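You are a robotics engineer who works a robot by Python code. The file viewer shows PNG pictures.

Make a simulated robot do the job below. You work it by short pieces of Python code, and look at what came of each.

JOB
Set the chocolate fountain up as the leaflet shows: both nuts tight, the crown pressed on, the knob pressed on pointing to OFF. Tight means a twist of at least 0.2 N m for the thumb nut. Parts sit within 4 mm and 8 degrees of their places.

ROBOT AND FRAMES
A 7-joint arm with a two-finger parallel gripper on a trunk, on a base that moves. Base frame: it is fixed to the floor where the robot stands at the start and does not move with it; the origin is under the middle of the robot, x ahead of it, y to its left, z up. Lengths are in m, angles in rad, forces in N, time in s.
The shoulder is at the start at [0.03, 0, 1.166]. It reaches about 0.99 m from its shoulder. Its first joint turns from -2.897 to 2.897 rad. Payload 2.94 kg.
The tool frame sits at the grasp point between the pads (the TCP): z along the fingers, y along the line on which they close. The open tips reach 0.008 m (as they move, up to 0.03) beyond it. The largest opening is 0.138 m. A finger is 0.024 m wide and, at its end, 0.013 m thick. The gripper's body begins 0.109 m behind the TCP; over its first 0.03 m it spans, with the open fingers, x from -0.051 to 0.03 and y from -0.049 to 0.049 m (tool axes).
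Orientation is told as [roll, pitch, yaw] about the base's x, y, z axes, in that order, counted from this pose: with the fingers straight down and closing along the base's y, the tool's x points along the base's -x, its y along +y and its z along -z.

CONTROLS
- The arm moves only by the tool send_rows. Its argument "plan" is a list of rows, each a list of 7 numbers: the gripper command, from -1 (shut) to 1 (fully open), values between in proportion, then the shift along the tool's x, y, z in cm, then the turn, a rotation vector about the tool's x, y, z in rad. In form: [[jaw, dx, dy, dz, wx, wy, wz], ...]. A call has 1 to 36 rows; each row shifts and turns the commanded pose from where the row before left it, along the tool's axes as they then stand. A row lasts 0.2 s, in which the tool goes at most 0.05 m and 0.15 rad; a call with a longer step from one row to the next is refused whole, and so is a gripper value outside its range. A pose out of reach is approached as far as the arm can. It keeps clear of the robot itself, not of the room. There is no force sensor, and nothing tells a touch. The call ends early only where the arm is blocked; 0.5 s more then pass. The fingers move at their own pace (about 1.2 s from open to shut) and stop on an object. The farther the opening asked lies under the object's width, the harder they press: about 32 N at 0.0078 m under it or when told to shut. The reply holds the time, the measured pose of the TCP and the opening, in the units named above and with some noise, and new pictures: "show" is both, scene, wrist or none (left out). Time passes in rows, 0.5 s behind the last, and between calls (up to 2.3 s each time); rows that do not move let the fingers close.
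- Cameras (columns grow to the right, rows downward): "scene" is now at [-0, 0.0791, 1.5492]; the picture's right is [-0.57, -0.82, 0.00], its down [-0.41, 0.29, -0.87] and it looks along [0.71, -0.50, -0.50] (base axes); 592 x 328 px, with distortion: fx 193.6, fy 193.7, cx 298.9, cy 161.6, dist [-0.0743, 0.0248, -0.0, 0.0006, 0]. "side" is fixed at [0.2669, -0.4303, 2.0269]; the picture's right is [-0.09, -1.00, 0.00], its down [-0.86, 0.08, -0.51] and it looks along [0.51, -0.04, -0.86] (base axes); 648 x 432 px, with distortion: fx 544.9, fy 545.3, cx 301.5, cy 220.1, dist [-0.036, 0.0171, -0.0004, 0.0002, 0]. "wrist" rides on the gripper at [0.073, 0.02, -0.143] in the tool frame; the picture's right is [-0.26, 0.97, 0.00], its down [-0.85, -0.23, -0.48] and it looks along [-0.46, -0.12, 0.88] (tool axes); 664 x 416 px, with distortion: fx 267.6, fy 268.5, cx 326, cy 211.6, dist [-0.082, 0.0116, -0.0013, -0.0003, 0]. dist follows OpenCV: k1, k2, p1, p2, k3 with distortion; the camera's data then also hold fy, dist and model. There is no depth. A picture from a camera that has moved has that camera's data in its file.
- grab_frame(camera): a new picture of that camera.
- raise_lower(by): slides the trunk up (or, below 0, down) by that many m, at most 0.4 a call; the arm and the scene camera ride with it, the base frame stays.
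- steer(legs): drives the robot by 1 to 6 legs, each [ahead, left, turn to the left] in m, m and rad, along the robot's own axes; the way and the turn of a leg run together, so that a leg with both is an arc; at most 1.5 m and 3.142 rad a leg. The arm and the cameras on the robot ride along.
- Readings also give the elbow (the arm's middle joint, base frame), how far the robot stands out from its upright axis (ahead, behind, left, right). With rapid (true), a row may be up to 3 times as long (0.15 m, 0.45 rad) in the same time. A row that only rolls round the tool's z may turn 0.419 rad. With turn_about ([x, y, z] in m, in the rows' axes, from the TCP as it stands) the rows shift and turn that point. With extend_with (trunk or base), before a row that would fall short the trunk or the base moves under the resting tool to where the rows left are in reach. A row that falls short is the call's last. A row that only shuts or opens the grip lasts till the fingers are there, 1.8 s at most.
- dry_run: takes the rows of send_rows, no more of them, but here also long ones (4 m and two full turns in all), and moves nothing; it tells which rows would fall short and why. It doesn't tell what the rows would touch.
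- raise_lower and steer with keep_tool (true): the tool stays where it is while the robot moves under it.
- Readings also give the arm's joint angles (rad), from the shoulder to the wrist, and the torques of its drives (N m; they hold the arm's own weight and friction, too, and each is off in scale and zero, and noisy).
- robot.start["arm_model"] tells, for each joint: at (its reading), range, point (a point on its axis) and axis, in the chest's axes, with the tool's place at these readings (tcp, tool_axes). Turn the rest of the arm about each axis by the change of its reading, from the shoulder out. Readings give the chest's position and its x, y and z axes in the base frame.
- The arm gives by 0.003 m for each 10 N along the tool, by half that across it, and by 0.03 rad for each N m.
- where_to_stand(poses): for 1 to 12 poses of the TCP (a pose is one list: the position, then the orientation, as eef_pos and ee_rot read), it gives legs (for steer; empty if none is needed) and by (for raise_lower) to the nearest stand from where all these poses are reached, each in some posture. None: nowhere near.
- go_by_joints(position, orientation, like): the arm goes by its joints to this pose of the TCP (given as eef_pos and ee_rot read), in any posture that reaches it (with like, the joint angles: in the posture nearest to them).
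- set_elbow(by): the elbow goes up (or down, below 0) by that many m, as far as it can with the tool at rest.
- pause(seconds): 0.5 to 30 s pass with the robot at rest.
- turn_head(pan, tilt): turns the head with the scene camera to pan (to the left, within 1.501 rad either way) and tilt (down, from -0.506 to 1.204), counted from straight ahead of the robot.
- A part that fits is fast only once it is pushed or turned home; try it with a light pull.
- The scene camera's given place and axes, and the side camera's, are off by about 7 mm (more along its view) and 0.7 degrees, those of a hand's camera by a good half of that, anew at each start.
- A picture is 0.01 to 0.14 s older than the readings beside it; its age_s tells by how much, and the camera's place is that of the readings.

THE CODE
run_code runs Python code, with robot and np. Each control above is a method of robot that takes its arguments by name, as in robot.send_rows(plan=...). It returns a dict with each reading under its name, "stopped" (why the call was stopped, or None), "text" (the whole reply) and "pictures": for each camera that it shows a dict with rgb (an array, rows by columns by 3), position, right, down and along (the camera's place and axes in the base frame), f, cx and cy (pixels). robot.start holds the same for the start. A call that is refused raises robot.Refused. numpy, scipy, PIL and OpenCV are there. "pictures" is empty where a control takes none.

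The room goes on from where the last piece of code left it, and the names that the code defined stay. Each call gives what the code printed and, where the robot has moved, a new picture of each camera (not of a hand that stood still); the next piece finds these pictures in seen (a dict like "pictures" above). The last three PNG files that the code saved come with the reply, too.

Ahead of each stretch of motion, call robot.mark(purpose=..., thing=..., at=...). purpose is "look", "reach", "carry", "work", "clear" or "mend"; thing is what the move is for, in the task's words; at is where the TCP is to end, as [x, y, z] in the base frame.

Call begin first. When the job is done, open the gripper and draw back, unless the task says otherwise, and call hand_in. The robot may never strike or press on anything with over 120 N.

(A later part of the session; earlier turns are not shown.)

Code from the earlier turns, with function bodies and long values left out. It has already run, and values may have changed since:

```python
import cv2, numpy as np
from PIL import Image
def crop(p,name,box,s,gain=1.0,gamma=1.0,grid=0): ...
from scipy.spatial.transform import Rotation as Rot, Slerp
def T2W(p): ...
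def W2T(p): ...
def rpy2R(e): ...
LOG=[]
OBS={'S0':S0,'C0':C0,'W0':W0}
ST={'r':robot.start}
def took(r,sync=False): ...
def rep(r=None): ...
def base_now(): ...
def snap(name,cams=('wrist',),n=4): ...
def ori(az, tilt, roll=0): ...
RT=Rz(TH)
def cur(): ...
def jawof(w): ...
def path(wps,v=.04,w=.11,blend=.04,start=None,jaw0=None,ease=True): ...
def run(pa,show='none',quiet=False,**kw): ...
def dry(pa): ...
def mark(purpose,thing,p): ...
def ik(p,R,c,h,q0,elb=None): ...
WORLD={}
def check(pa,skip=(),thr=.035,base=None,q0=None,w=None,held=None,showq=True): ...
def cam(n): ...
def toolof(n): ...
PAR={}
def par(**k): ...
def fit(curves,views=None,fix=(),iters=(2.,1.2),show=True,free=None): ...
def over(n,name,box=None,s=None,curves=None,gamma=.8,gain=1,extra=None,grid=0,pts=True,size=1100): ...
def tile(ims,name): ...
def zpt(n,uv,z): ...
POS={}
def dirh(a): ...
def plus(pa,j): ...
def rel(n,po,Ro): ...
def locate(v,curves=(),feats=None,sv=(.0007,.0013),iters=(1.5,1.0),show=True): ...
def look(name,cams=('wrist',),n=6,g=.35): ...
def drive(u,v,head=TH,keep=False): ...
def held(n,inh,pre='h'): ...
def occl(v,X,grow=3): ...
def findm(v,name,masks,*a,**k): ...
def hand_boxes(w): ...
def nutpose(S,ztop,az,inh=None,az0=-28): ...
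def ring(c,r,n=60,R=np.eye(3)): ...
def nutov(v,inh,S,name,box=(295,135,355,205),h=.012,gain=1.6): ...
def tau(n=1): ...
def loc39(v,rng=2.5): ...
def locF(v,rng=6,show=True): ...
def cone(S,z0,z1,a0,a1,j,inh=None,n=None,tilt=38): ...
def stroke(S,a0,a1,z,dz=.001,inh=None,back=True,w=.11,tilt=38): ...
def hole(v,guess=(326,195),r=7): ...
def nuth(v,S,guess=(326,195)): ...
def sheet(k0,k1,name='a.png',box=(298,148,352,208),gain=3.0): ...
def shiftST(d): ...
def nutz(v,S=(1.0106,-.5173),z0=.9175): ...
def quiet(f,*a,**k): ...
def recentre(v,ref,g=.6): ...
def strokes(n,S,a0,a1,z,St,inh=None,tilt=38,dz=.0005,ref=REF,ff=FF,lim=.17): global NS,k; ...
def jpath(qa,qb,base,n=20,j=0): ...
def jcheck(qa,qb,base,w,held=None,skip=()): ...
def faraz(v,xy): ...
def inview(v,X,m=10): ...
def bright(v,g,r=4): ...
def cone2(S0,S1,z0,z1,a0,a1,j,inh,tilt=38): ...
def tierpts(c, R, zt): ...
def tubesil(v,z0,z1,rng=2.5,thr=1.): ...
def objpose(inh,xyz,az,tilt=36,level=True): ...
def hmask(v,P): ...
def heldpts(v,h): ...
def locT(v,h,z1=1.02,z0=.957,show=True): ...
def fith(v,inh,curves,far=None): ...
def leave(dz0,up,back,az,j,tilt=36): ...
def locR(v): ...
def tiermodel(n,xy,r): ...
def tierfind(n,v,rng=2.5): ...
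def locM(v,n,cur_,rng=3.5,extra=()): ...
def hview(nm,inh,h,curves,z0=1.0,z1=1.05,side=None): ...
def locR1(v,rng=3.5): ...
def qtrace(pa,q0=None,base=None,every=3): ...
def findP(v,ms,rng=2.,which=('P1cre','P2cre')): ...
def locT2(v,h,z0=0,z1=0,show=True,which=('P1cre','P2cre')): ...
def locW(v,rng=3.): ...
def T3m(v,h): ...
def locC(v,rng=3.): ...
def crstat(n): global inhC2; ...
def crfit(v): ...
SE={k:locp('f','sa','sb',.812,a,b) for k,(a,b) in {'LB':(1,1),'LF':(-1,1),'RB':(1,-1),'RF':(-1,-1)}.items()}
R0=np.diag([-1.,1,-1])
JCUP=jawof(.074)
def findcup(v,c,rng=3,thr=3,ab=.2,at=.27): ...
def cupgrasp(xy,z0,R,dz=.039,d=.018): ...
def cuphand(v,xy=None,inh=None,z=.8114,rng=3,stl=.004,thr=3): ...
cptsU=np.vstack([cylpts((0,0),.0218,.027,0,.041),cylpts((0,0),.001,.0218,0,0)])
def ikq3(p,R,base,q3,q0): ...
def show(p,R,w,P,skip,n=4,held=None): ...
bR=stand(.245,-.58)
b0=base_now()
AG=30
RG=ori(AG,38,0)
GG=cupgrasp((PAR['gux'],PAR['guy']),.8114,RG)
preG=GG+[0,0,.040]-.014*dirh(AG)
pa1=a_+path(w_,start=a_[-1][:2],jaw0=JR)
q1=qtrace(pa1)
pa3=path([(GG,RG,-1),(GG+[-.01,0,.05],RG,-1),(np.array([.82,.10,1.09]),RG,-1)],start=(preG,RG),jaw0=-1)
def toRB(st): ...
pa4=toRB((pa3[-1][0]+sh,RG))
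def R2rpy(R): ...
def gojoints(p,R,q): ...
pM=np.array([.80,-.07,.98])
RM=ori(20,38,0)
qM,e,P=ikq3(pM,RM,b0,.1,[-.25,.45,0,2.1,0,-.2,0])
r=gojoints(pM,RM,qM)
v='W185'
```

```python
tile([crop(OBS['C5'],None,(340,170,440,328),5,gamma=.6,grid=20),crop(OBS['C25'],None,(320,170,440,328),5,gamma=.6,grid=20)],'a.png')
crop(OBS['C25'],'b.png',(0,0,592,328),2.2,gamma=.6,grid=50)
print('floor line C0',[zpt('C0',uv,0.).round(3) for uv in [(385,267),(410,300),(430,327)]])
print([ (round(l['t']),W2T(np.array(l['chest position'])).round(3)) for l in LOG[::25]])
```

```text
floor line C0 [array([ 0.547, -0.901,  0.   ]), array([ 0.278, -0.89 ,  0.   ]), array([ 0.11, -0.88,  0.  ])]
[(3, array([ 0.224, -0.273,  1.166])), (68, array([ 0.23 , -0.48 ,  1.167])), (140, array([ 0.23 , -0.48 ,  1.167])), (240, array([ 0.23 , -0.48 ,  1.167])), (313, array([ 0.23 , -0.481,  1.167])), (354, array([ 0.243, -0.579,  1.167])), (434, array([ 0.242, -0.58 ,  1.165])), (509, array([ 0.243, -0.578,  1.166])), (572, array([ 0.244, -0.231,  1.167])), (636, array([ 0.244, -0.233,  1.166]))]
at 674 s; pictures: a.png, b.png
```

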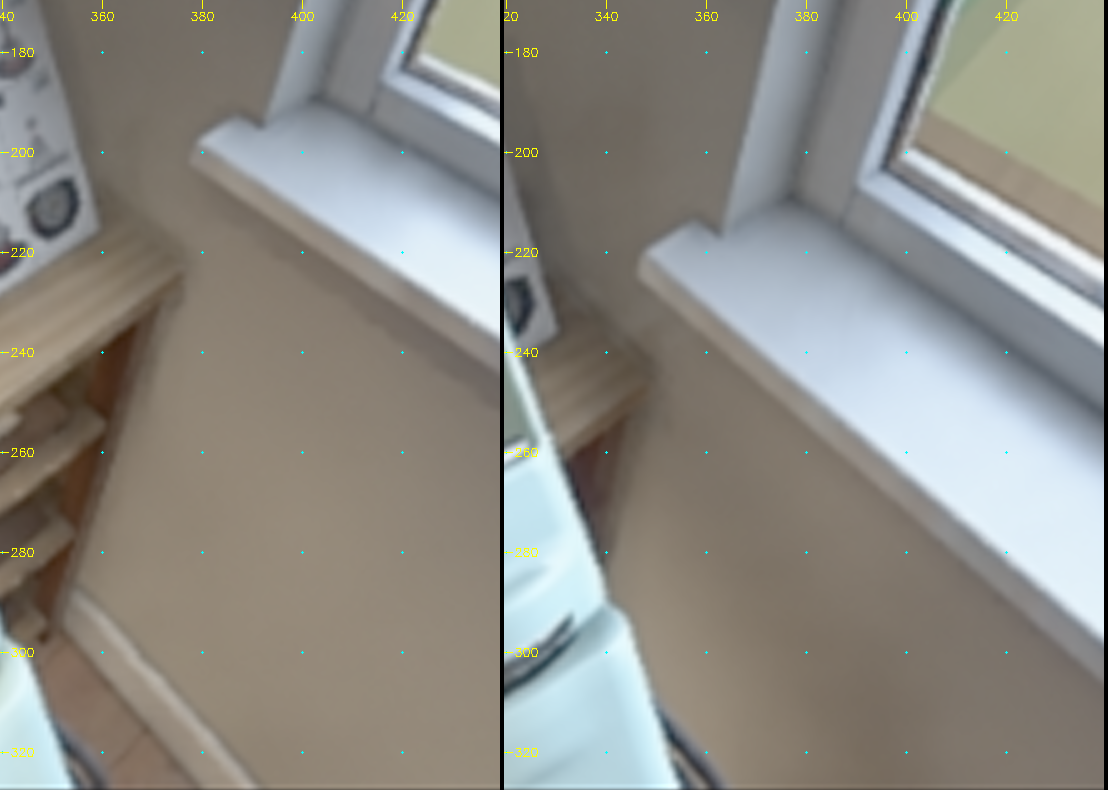

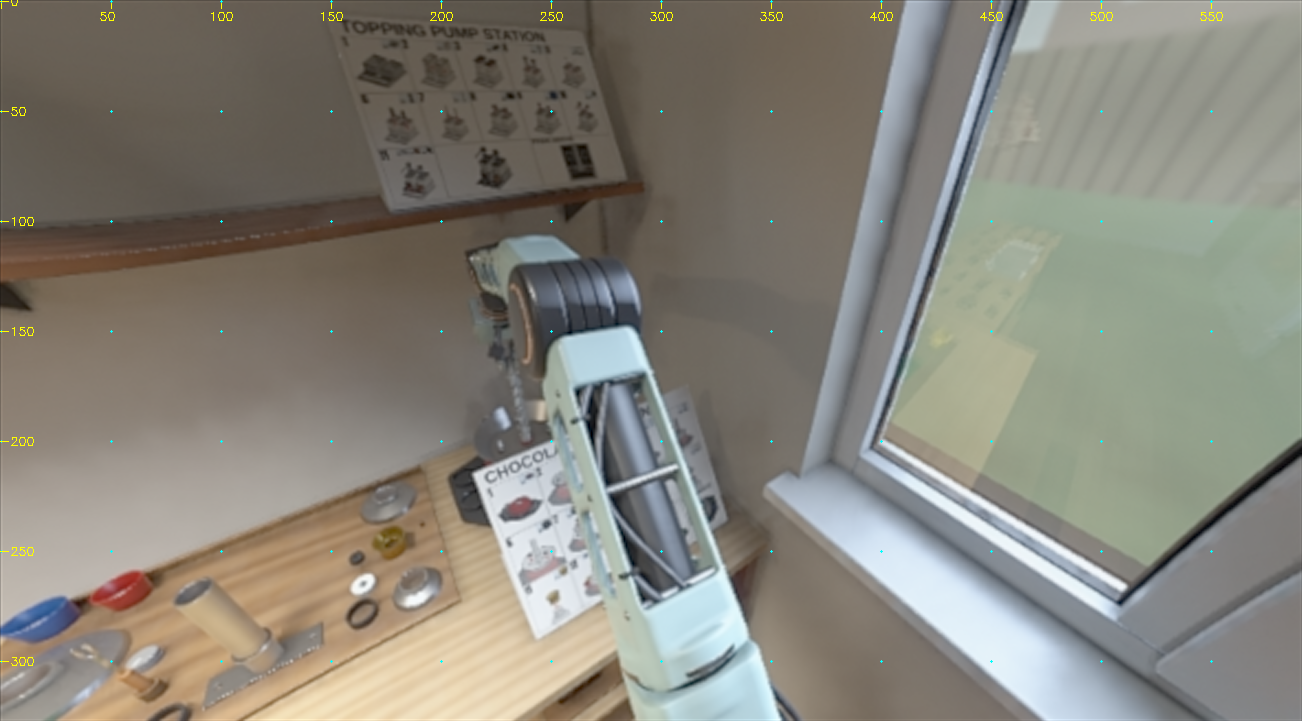

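```python
off=toolof('W185')[0]-cur()[0]; print(off)
GG=cupgrasp((PAR['gux'],PAR['guy']),.8114,RG)-off*[1,1,0]
pa=path([(GG+[0,0,.012]-.003*dirh(AG),RG,JCUP),(GG,RG,JCUP,.012)])
check(pa,skip=('green',)); mark('reach','green cup',GG)
run(plus(pa,-1)); look('186')
v='W186'
inhG=cuphand(v,(PAR['gux'],PAR['guy'])); print(inhG[0], inhG[0]+inhG[1][:,2]*.039)
over(v,'a.png',box=(250,100,400,240),s=7,curves=['hu_b','hu_t'],gamma=1)
WORLD.pop('green',None); hU=cptsU@inhG[1].T+inhG[0]
pc,Rc=cur()
pa3=path([(pc+[-.004,0,.03],RG,-1,.03),(pc+[-.015,-.003,.10],RG,-1),(np.array([.81,.09,1.09]),RG,-1)]); check(pa3,held=hU,w=.054); q3=qtrace(pa3); print(dry(pa3))
check(pa4,q0=q3,base=bR,w=.054,held=hU,skip=('table',),thr=.06);
```

```text
[-0.0005  0.     -0.0004]
rows 4 ik err 0.0001 reach 0.487 q [-0.64  0.85 -0.04  1.83  0.11 -0.2  -0.03] {'forkR': (24, 'tip', 3), 'tray': (25, 'tip', 3)}
t 676.0 stopped None tcp(T) [0.8181 0.1203 0.865 ] err mm [ 2.3 -0.8  0.4] rad [-0.001  0.001 -0.004] w 0.0534 
  q [-0.637, 0.853, -0.045, 1.826, 0.113, -0.195, -0.026] tau [0.41, -18.94, 0.01, -5.67, -0.03, -1.11, -0.07] chest [ 0.2446 -0.2312  1.1656] elbow [ 0.5115 -0.0586  1.3763]
W186 tool [0.8164 0.1217 0.8646] tool-cmd [0.5 0.5 0.1] [ 0.6  2.2 -3. ]
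hx 827.2(0.2)  hy 127.5(0.2)  hz 809.5(0.2)  htx 0.4(3.8)  hty 3.3(3.8)
    W186/hu_b:66,0.08 W186/hu_t:66,0.28
[ 0.0241 -0.0005  0.0511] [ 0.0001 -0.0005  0.0204]
rows 8 ik err 0.0002 reach 0.485 q [-0.65  0.36 -0.12  1.87  0.1   0.25 -0.07] {'tray': (7, 'held', 0), 'table': (18, 'held', 0)}
   max step [0.02 0.09 0.02 0.03 0.01 0.09 0.01] end [-0.65  0.36 -0.12  1.87  0.1   0.25 -0.07]
every row is in reach
rows 19 ik err 0.0001 reach 0.652 q [ 0.49  1.17  0.23  1.03  0.54  0.57 -1.27] {'bowl': (20, 'k1', 17), 'base': (20, 'held', 18), 'right': (42, 'wrist', 18), 'leaflet': (42, 'forearm', 18), 'T3': (45, 'held', 8), 'crown': (53, 'held', 8), 'T2': (59, 'held', 10), 'flange': (59, 'k1', 18), 'T1': (60, 'k1', 16)}
at 676 s; pictures: scene, wrist, side, a.png
```

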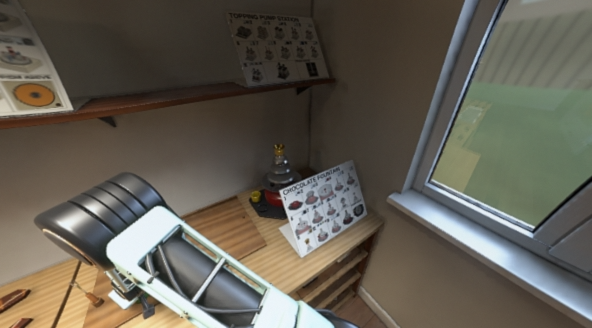

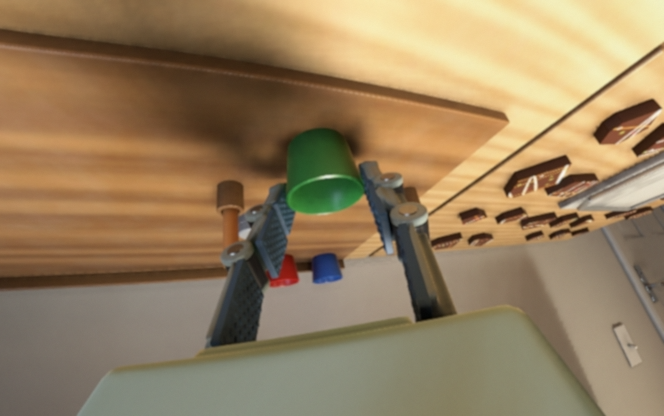

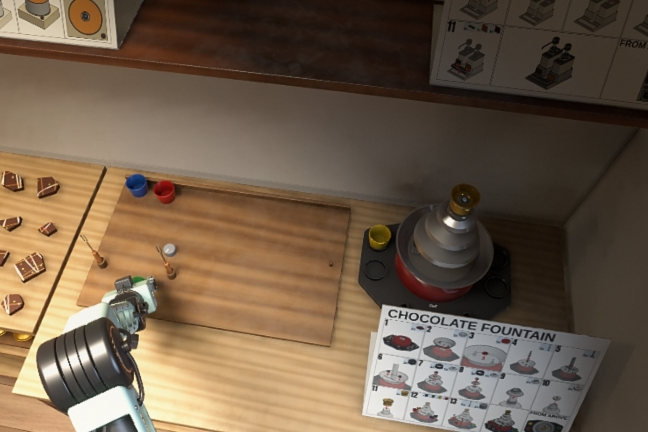

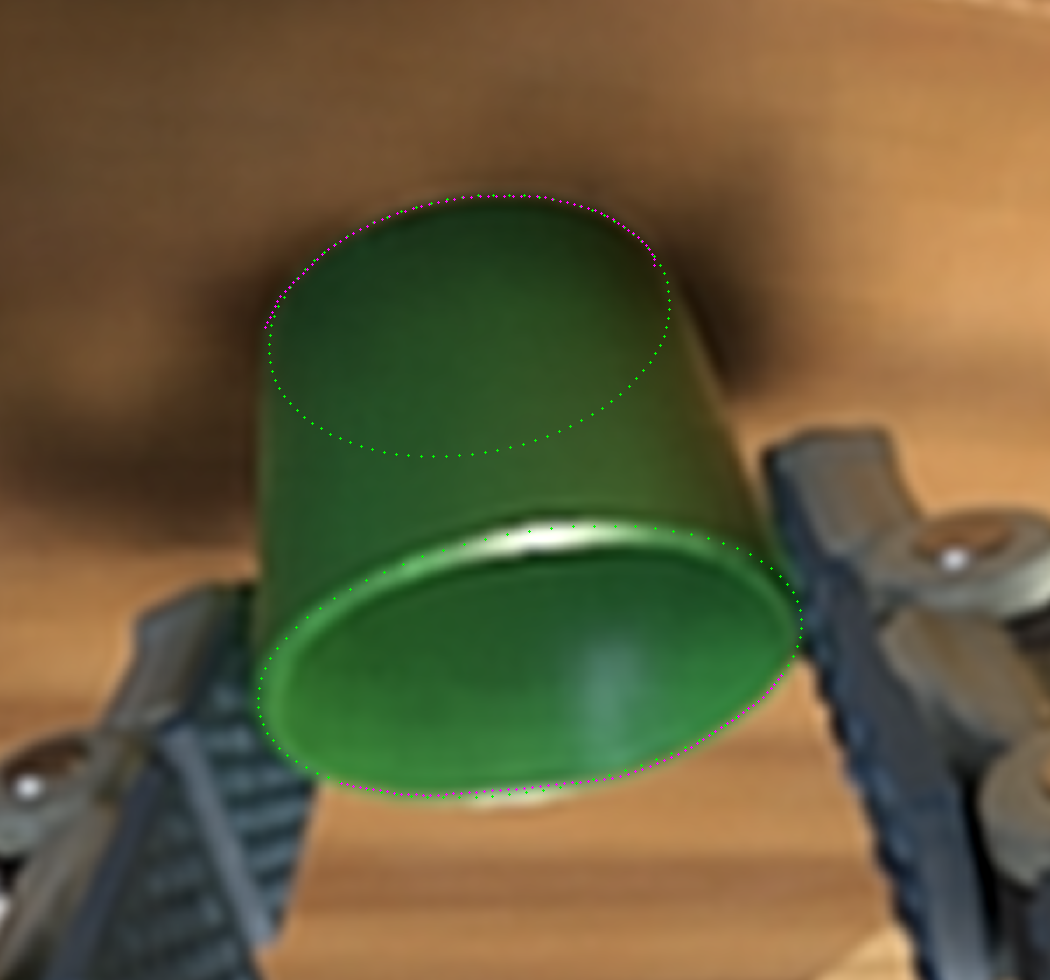

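```python
par(hz=(.8116,.0002),htx=(0,.001),hty=(0,.001)); fit(['hu_b'],views=[v],free=['hx','hy'])
inhG=rel(v,np.array([PAR['hx'],PAR['hy'],.8116]),np.eye(3)); print(inhG[0]+inhG[1][:,2]*.039); hU=cptsU@inhG[1].T+inhG[0]
pRB,RRB=objpose(inhG,np.r_[SE['RB'][:2],.812],30,38)
mark('carry','green cup',pRB); run(pa3)
drive(.244,-.578)
def toRB():
    return path([(np.array([.865,-.45,1.12]),ori(14,38,0),-1),(np.array([.90,-.64,1.12]),ori(8,38,0),-1),(np.array([.985,-.745,1.06]),ori(15,38,0),-1),(pRB+[-.014,-.030,.10],ori(20,38,0),-1),(pRB+[-.012,-.024,.035],ori(24,38,0),-1,.03)],v=.045)
pa4=toRB(); check(pa4,w=.054,held=hU,skip=('table',),thr=.06); qtrace(pa4); print(dry(pa4))
```

```text
hx 825.3(0.1)  hy 126.5(0.1)
    W186/hu_b:67,0.08
[ 0.0006 -0.0003  0.0173]
t 678.7 stopped None tcp(T) [0.8098 0.0893 1.09  ] err mm [-0.2 -0.7  0. ] rad [ 0.002 -0.001 -0.002] w 0.0534 
  q [-0.653, 0.361, -0.119, 1.868, 0.099, 0.251, -0.058] tau [0.21, -15.52, -0.18, -8.25, -0.06, -1.23, -0.04] chest [ 0.2446 -0.2312  1.1656] elbow [ 0.402  -0.1381  1.4917]
t 682.5 stopped None tcp(T) [ 0.806  -0.2518  1.0905] err mm [-1.1  0.7 -0.1] rad [ 0.002 -0.002 -0.001] w 0.0534 
  q [-0.651, 0.363, -0.117, 1.866, 0.099, 0.251, -0.059] tau [0.88, -15.28, 0.42, -8.29, 0.12, -1.26, -0.14] chest [ 0.2436 -0.5772  1.1662] elbow [ 0.4029 -0.4831  1.4894]
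  head 0.0015008051250302579 [0.607, 0.283, 0.372, 0.283]
rows 19 ik err 0.0002 reach 0.651 q [ 0.49  1.15  0.22  1.03  0.54  0.58 -1.26] {'bowl': (20, 'k1', 17), 'base': (32, 'held', 18), 'right': (41, 'wrist', 18), 'leaflet': (48, 'forearm', 18), 'T3': (49, 'held', 8), 'crown': (55, 'held', 8), 'flange': (59, 'tip', 17), 'T1': (60, 'k1', 16)}
   max step [0.13 0.12 0.04 0.14 0.07 0.06 0.12] end [ 0.49  1.15  0.22  1.03  0.54  0.58 -1.26]
every row is in reach
at 683 s; pictures: scene, wrist, side
```

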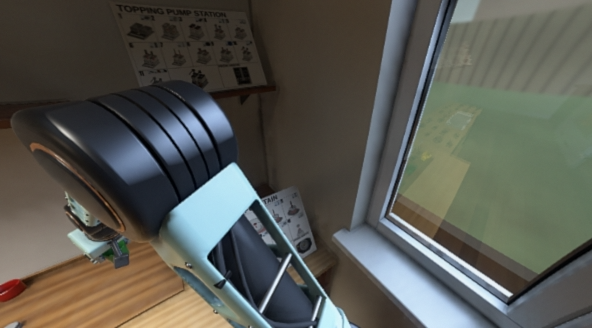

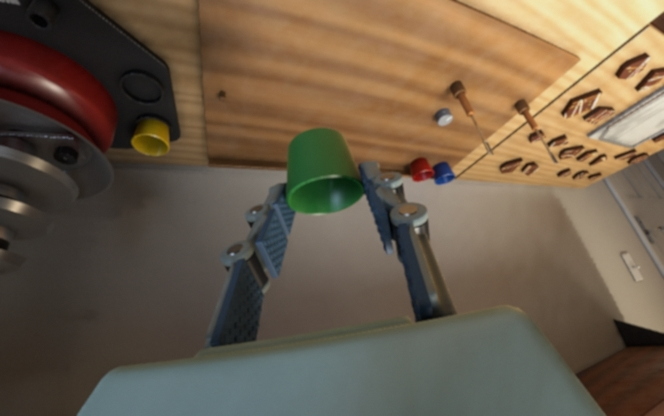

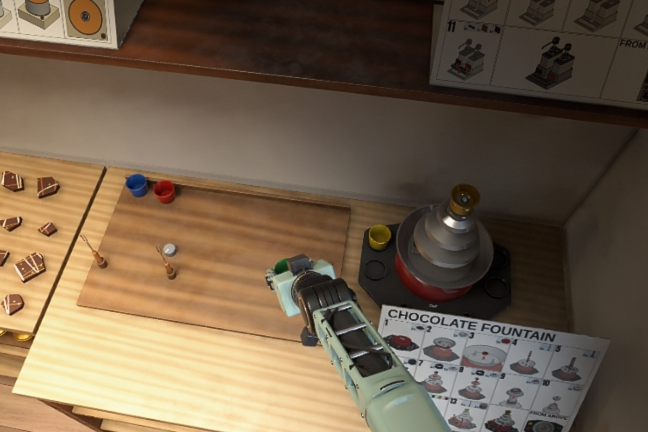

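```python
mark('carry','green cup',pRB); run(pa4); look('187'); t0=tau()
v='W187'; held(v,inhG)
over(v,'a.png',box=(0,0,664,416),s=2,curves=['hu_b','hu_t','Brim','inRB','inRF','sockR','sockL'],gamma=.5)
```

```text
t 686.9 stopped None tcp(T) [ 1.0284 -0.7514  0.8996] err mm [ 0.2  1.1 -0.4] rad [-0.001 -0.003  0.   ] w 0.0534 
  q [0.508, 1.15, 0.248, 1.044, 0.513, 0.567, -1.257] tau [0.42, -23.47, 3.16, -8.23, 0.55, -0.27, -0.11] chest [ 0.2436 -0.5773  1.1657] elbow [ 0.5759 -0.7356  1.2795]
W187 tool [ 1.0251 -0.7509  0.8998] tool-cmd [-3.1  1.6 -0.3] [-1.6 -1.6 -0.1]
at 687 s; pictures: scene, wrist, side, a.png
```

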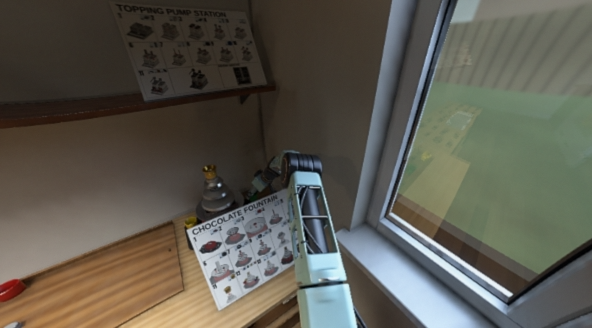

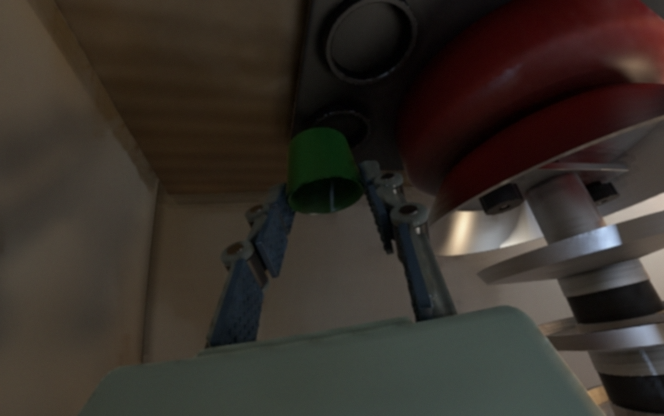

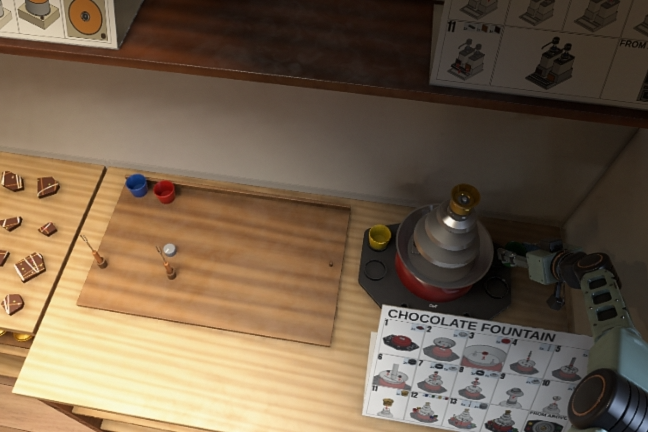

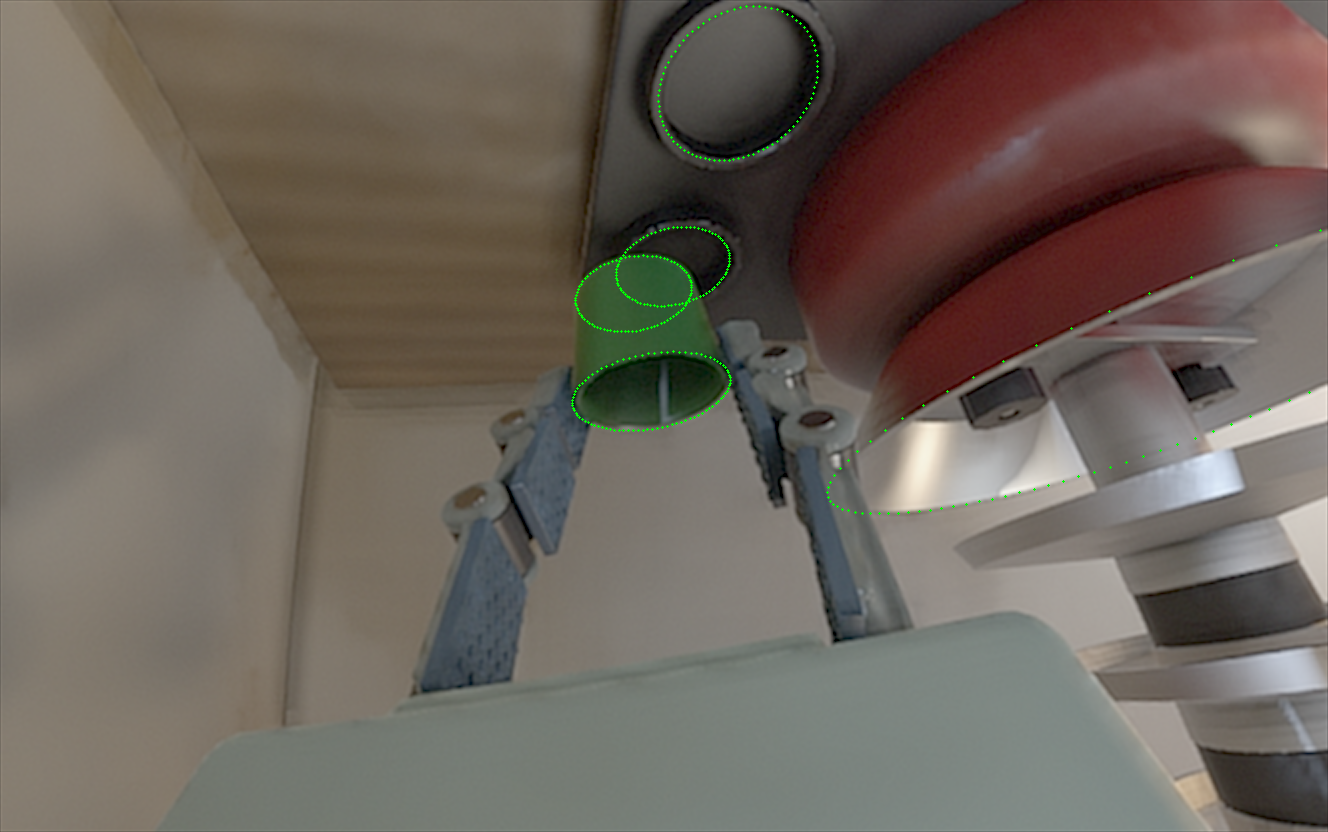

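```python
def locS(v,seats,h,rng=3,thr=.3):
    mk=[occl(v,heldpts(v,h),2)] if h is not None else [np.zeros((416,664),np.uint8)]
    for it in range(2):
        for s_ in seats: findm(v,'in'+s_,mk,rng if it==0 else 1.5,pol=1,thr=thr,step=1.)
        findm(v,'Brim',mk,rng if it==0 else 1.5,pol=0,thr=1.5)
        locate(v,['in'+s_ for s_ in seats]+['Brim'],sv=(.002,.003),iters=(1.5,),show=it==1)
    print('tool-cmd',((toolof(v)[0]-cur()[0])*1e3).round(1))
locS(v,['RF','RB'],hU)
fit(['inRF','inRB'],views=[v],free=['sRFx','sRFy','sRBx','sRBy']); print(SE)
inh2=cuphand(v,inh=inhG,stl=.02,thr=1); print(inh2[0]-inhG[0])
over(v,'a.png',box=(270,0,480,270),s=4,curves=['hu_b','hu_t','Brim','inRB','inRF'],gamma=.45)
```

```text
W187 dv [ 0.5 -0.9 -0.9  2.4 -2.6 -3.8] inRF:113,0.42 inRB:66,0.64 Brim:53,0.20
tool-cmd [-1.6 -0.2 -0.6]
sRFx 969.1(0.1)  sRFy -723.1(0.1)  sRBx 1049.6(0.1)  sRBy -723.0(0.1)
    W187/inRF:103,0.32 W187/inRB:67,0.40
{'LB': array([ 1.0531, -0.4296,  0.812 ]), 'LF': array([ 0.9731, -0.4285,  0.812 ]), 'RB': array([ 1.0491, -0.7237,  0.812 ]), 'RF': array([ 0.9691, -0.7226,  0.812 ])}
hx 1036.1(0.4)  hy -747.8(0.2)  hz 845.2(0.2)  htx 18.2(11.0)  hty 2.0(9.8)
    W187/hu_b:67,0.10 W187/hu_t:66,0.32
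[0.0002 0.0004 0.0013]
at 687 s; pictures: a.png
```

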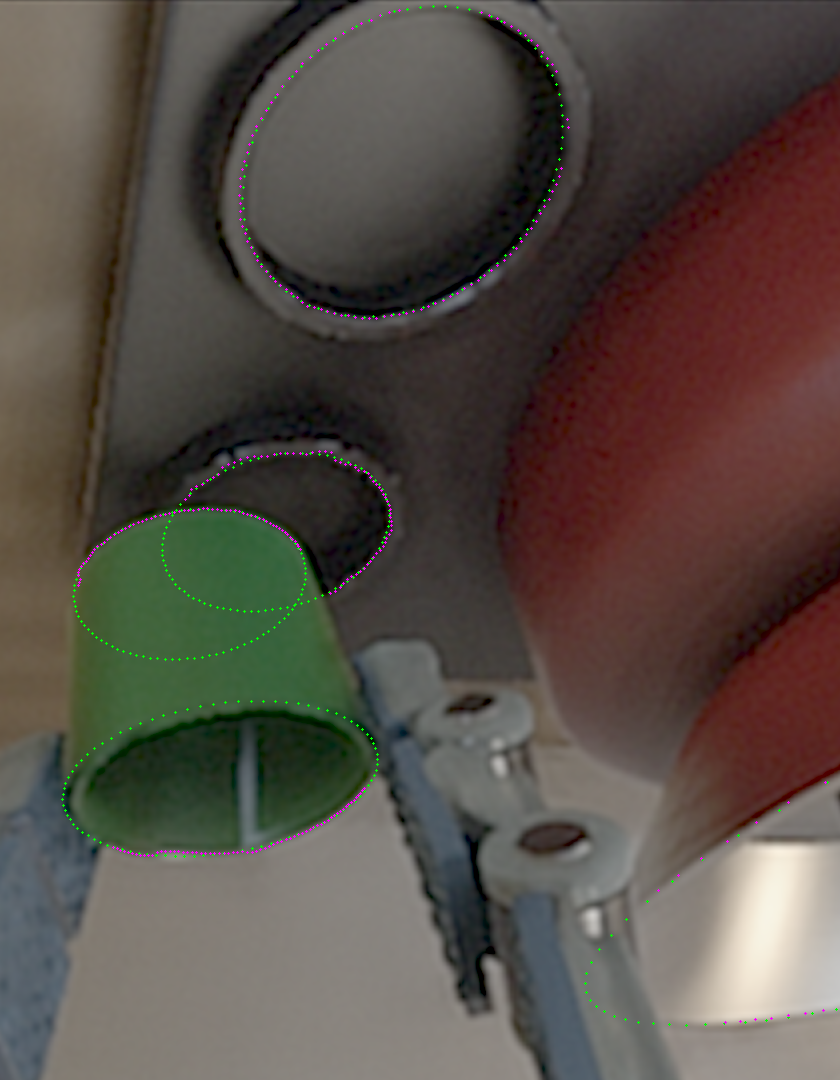

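```python
shiftST([-.001,0,-.0004])
RBc=np.array([1.0494,-.7233])
pH,RH=objpose(inhG,np.r_[RBc,.8265],32,38)
pa=path([(pH+[-.004,-.011,.002],ori(29,38,0),-1,.015),(pH,RH,-1,.01)])
check(pa,w=.054,held=hU,skip=('table',),thr=.05)
pE,RE=objpose(inhG,np.r_[RBc,.812],32,38); c,h=base_now(); q,e,P=ik(pE,RE,c,h,np.array(ST['r']['joint angles'])); print(q.round(2),show(pE,RE,.062,P,('table','tray')))
print(dry(pa+[(pE,RE,-1)]))
```

```text
rows 5 ik err 0.0001 reach 0.674 q [ 0.47  1.27  0.26  0.86  0.47  0.7  -1.31] {'bowl': (9, 'link', 4), 'base': (12, 'held', 4), 'leaflet': (36, 'forearm', 4), 'flange': (39, 'k1', 4), 'right': (40, 'wrist', 1), 'nutR': (43, 'k1', 4), 'studs': (49, 'k1', 4)}
[ 0.48  1.29  0.27  0.85  0.47  0.69 -1.32] 8:base/tip 10:bowl/k2 24:leaflet/forearm 40:flange/k1
every row is in reach
at 687 s; pictures: scene, wrist, side
```

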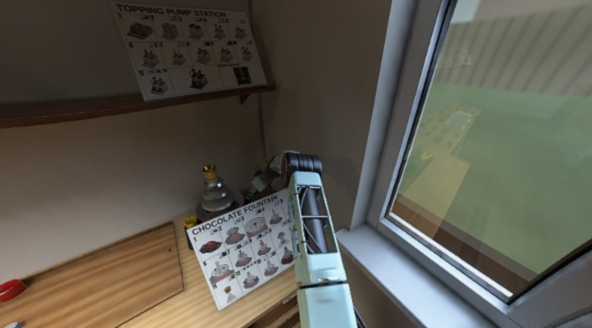

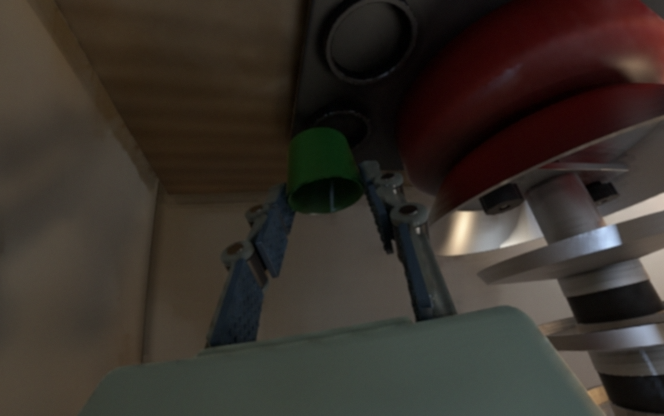

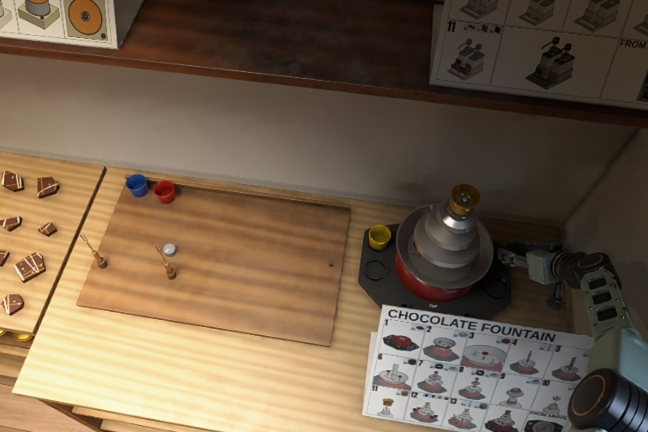

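```python
run(pa); look('188',g=0); t0=tau()
v='W188'; locS(v,['RF','RB'],hU)
fit(['inRF','inRB'],views=[v],free=['sRFx','sRFy','sRBx','sRBy'])
held(v,inhG); print('cup base',np.round([PAR['hx'],PAR['hy'],PAR['hz']],4))
over(v,'a.png',box=(260,20,480,270),s=4.4,curves=['hu_b','hu_t','Brim','inRB','inRF'],gamma=.45)
```

```text
t 688.2 stopped None tcp(T) [ 1.0428 -0.7273  0.8798] err mm [2.2 1.2 0.3] rad [ 0.     0.001 -0.005] w 0.0534 
  q [0.469, 1.269, 0.257, 0.852, 0.466, 0.702, -1.3] tau [0.47, -24.42, 2.87, -7.95, 0.69, -0.37, -0.07] chest [ 0.2436 -0.5772  1.1657] elbow [ 0.5924 -0.7273  1.2402]
W188 tool [ 1.0413 -0.7276  0.8799] tool-cmd [0.7 0.8 0.4] [-1.2  1.1 -6.5]
W188 dv [-1.2 -1.9 -0.2  0.1 -2.1  2.2] inRF:84,0.37 inRB:57,0.34 Brim:38,0.10
tool-cmd [-0.5 -0.7  0.5]
sRFx 969.1(0.1)  sRFy -722.9(0.1)  sRBx 1049.5(0.1)  sRBy -723.2(0.1)
    W188/inRF:83,0.41 W188/inRB:57,0.35
cup base [ 1.0489 -0.7241  0.827 ]
at 688 s; pictures: scene, wrist, side, a.png
```

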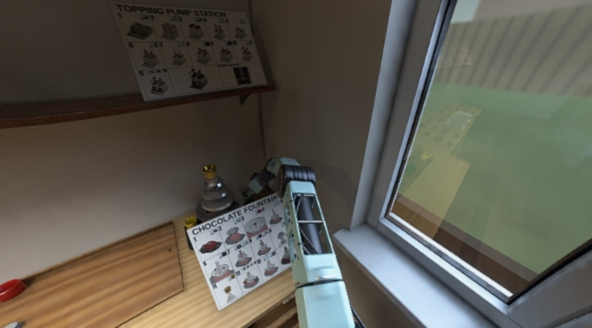

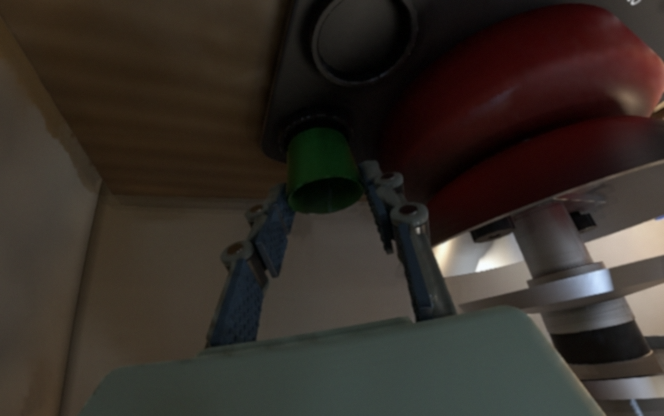

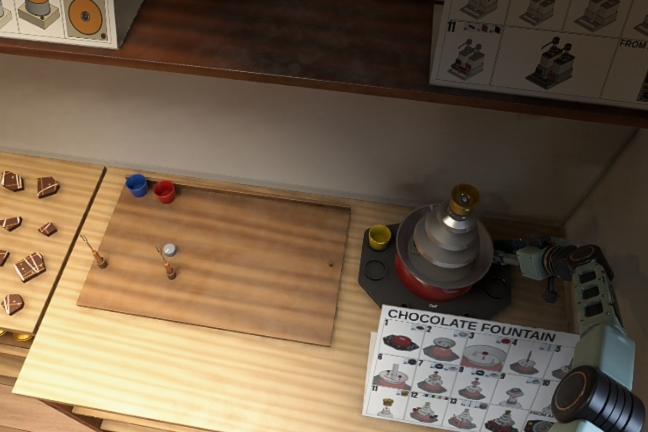

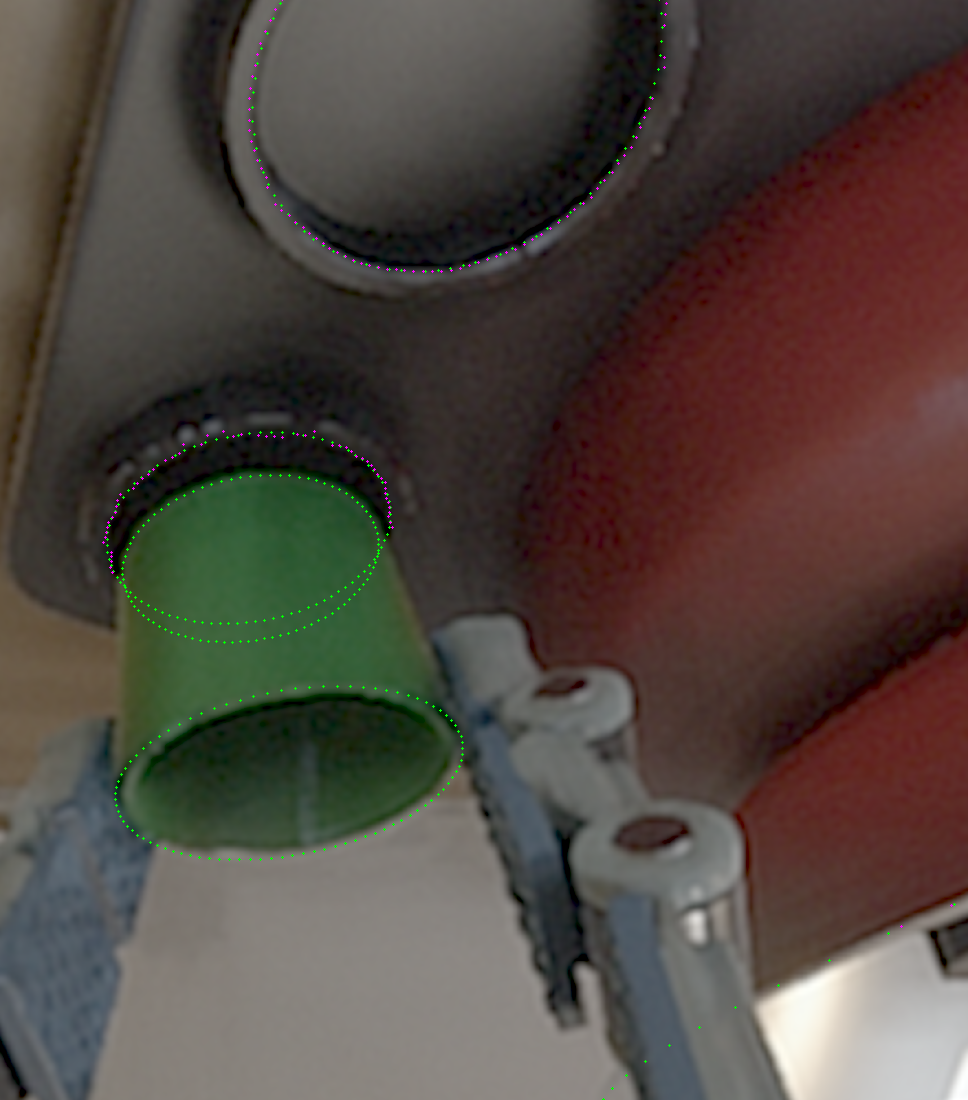

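```python
pc,Rc=cur(); d=np.array([.0003,.0007,0])
pa=path([(pc+d+[0,0,-.004],Rc,-1,.006),(pc+d+[0,0,-.016],Rc,-1,.005)])
run(pa); look('189',g=0); print((tau()-t0).round(2))
v='W189'; locS(v,['RF'],hU)
held(v,inhG); print('cup base',np.round([PAR['hx'],PAR['hy'],PAR['hz']],4))
over(v,'a.png',box=(260,20,480,270),s=4.4,curves=['hu_b','hu_t','Brim','inRB','inRF'],gamma=.45)
```

```text
t 689.6 stopped None tcp(T) [ 1.0426 -0.7269  0.8643] err mm [1.6 0.8 0.8] rad [ 0.001 -0.002  0.003] w 0.0534 
  q [0.469, 1.306, 0.264, 0.826, 0.466, 0.696, -1.318] tau [0.57, -22.28, 2.56, -7.23, 0.32, -0.28, -0.13] chest [ 0.2432 -0.5772  1.1657] elbow [ 0.5965 -0.7301  1.2262]
W189 tool [ 1.0408 -0.7266  0.8648] tool-cmd [-0.1  1.2  1.2] [ 0.8 -0.7  1.8]
[ 0.1   2.14 -0.31  0.72 -0.37  0.09 -0.06]
W189 dv [ 0.3 -1.   0.   0.6 -0.2 -0.6] inRF:117,0.33 Brim:37,0.14
tool-cmd [0.2 0.1 1.4]
cup base [ 1.05   -0.7224  0.8119]
at 690 s; pictures: scene, wrist, side, a.png
```

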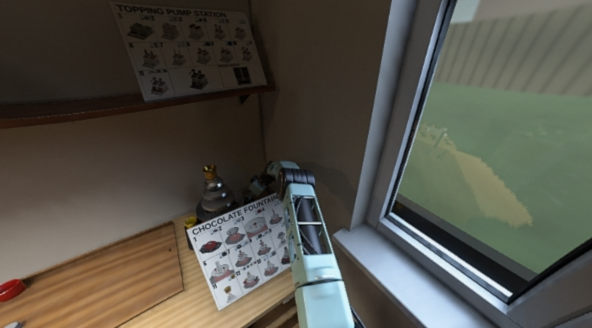

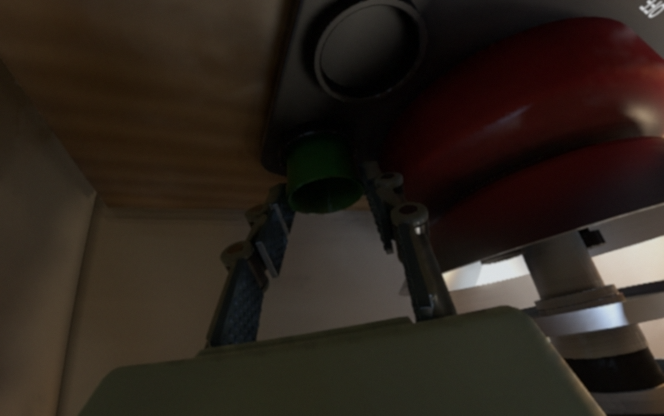

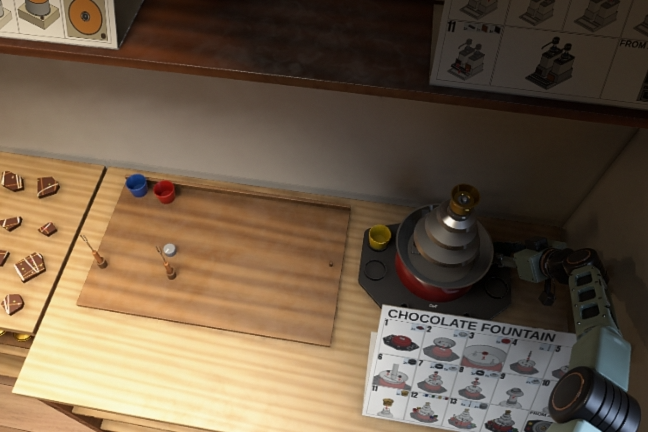

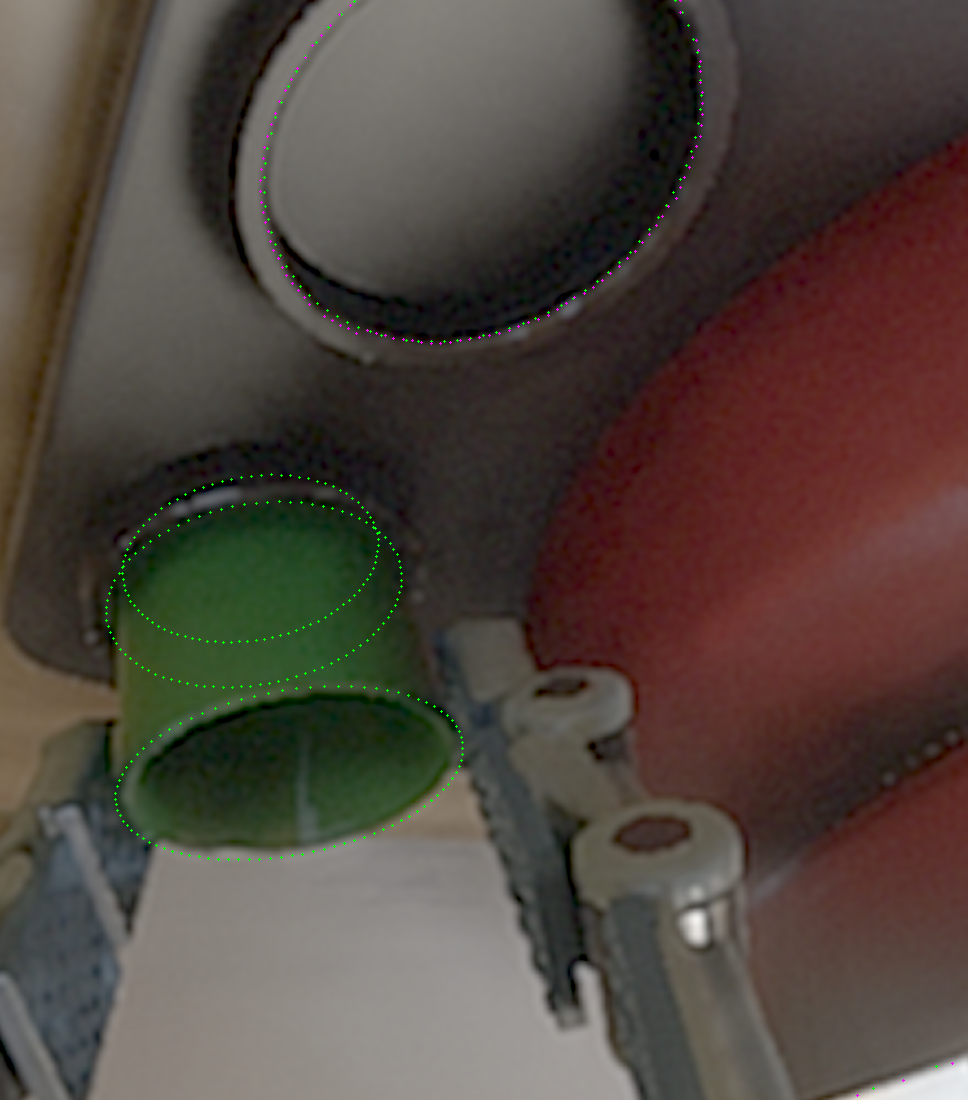

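```python
WORLD['cRB']=cptsU+np.r_[RBc,.812]
JR=jawof(.063)
pc,Rc=cur(); f=dirh(32)
a_=[(pc+[0,0,.001],Rc,-1),(pc+[0,0,.001],Rc,JR)]
w_=[(pc+[0,0,.016]-.011*f,Rc,JR,.01),(pc+[-.014,-.020,.04],ori(28,38,0),JR,.02),(pc+[-.018,-.028,.10],ori(20,38,0),JR),(np.array([.985,-.745,1.06]),ori(15,38,0),JCUP),(np.array([.90,-.67,1.125]),ori(10,40,0),JCUP)]
pa1=a_+path(w_,start=a_[-1][:2],jaw0=JR)
check(pa1,thr=.05); q1=qtrace(pa1)
for i in range(2,9):
    p_,R_,j_=pa1[i]; print(i,show(p_,R_,(j_+1)/2*.138,None,('table','tray'),3))
crop(OBS['S161'],'a.png',(0,370,260,432),5,grid=20)
print([zpt('S161',uv,.801).round(4) for uv in [(13,393),(100,408),(200,425)]], [zpt('C0',uv,.801).round(4) for uv in [(188,264.5),(250,248.5),(300,235)]])
```

```text
rows 15 ik err 0.0002 reach 0.676 q [ 0.4   0.36  0.16  1.78  0.56  0.42 -0.89] {'cRB': (4, 'tip', 2), 'base': (7, 'tip', 1), 'bowl': (9, 'k1', 5), 'leaflet': (24, 'forearm', 0), 'table': (35, 'tip', 1), 'right': (37, 'wrist', 5), 'flange': (39, 'k1', 3), 'nutR': (41, 'k1', 3), 'studs': (44, 'k1', 1)}
   max step [0.02 0.11 0.03 0.13 0.02 0.05 0.08] end [ 0.4   0.36  0.16  1.78  0.56  0.42 -0.89]
2 3:cRB/tip 8:base/tip 9:bowl/k2
3 3:cRB/tip 9:bowl/k2 12:base/tip
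4 5:cRB/tip 11:bowl/k1 21:base/tip
5 9:bowl/k1 17:cRB/tip 36:base/tip
6 13:bowl/tip 40:right/wrist 45:cRB/tip
7 25:bowl/tip 48:right/wrist 51:T1/tip
8 54:leaflet/cam 55:T1/tip 55:bowl/tip
[array([0.5505, 0.3439, 0.801 ]), array([0.5511, 0.1376, 0.801 ]), array([ 0.5516, -0.09  ,  0.801 ])] [array([0.5575, 0.3502, 0.801 ]), array([0.5421, 0.0968, 0.801 ]), array([ 0.5282, -0.1337,  0.801 ])]
at 690 s; pictures: a.png
```

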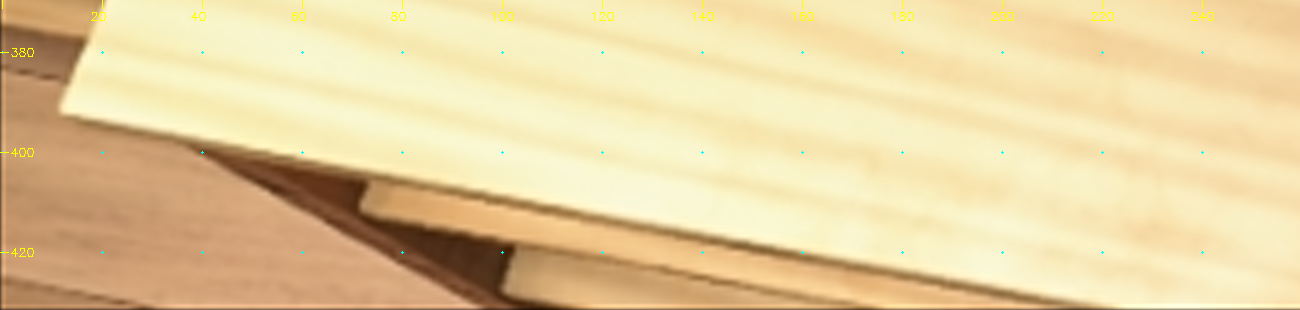

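```python
mark('clear','green cup',pa1[-1][0]); run(pa1); snap('190',('wrist','side'),6)
RR_=ori(38,45,0); GR=cupgrasp(POS['red'],.8114,RR_); preR=GR+[0,0,.038]-.014*dirh(38)
mark('reach','red cup',GR); drive(.244,.12)
pa2=path([(np.array([.97,.05,1.06]),ori(24,43,0),JCUP),(preR+[-.02,-.02,.04],RR_,JCUP),(preR,RR_,JCUP,.025)],v=.045)
check(pa2,thr=.06); q2=qtrace(pa2); print(dry(pa2))
pa3=path([(GR,RR_,JCUP)],start=pa2[-1][:2],jaw0=JCUP); check(pa3,q0=q2,thr=.06)
over('W190','a.png',box=(150,0,500,200),s=4,curves=['inRB','inRF','Brim','sockR'],extra=[ring(np.r_[RBc,.8535],.0268)],gamma=.5)
```

```text
t 693.2 stopped None tcp(T) [ 0.901  -0.6698  1.124 ] err mm [ 1.   0.2 -1. ] rad [-0.001 -0.003 -0.001] w 0.074 
  q [0.387, 0.36, 0.148, 1.78, 0.579, 0.421, -0.901] tau [0.35, -14.66, 0.79, -8.77, 0.31, -0.64, -0.02] chest [ 0.2436 -0.5761  1.1648] elbow [ 0.4225 -0.6332  1.4884]
t 699.6 stopped None tcp(T) [0.9024 0.0251 1.1235] err mm [ 1.1  1.6 -1.4] rad [-0.001 -0.003  0.003] w 0.074 
  q [0.386, 0.361, 0.148, 1.777, 0.578, 0.422, -0.901] tau [0.72, -15.04, 1.13, -8.66, 0.39, -0.7, -0.08] chest [0.2453 0.1205 1.1647] elbow [0.4207 0.0645 1.4873]
  head -0.003131543638068446 [0.693, 0.283, 0.283, 0.283]
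rows 10 ik err 0.0001 reach 0.672 q [ 0.31  1.27  0.34  0.88  0.55  0.59 -1.35] {'red': (26, 'tip', 9), 'forkR': (33, 'cam', 8), 'blue': (48, 'tip', 9)}
   max step [0.05 0.13 0.07 0.15 0.04 0.05 0.13] end [ 0.31  1.27  0.34  0.88  0.55  0.59 -1.35]
every row is in reach
rows 3 ik err 0.0000 reach 0.686 q [ 0.27  1.38  0.32  0.75  0.55  0.6  -1.34] {'red': (10, 'tip', 2), 'blue': (15, 'tip', 2), 'tray': (24, 'tip', 2), 'forkR': (35, 'cam', 0), 'table': (35, 'tip', 2), 'back': (52, 'tip', 2)}
at 700 s; pictures: scene, wrist, side, a.png
```

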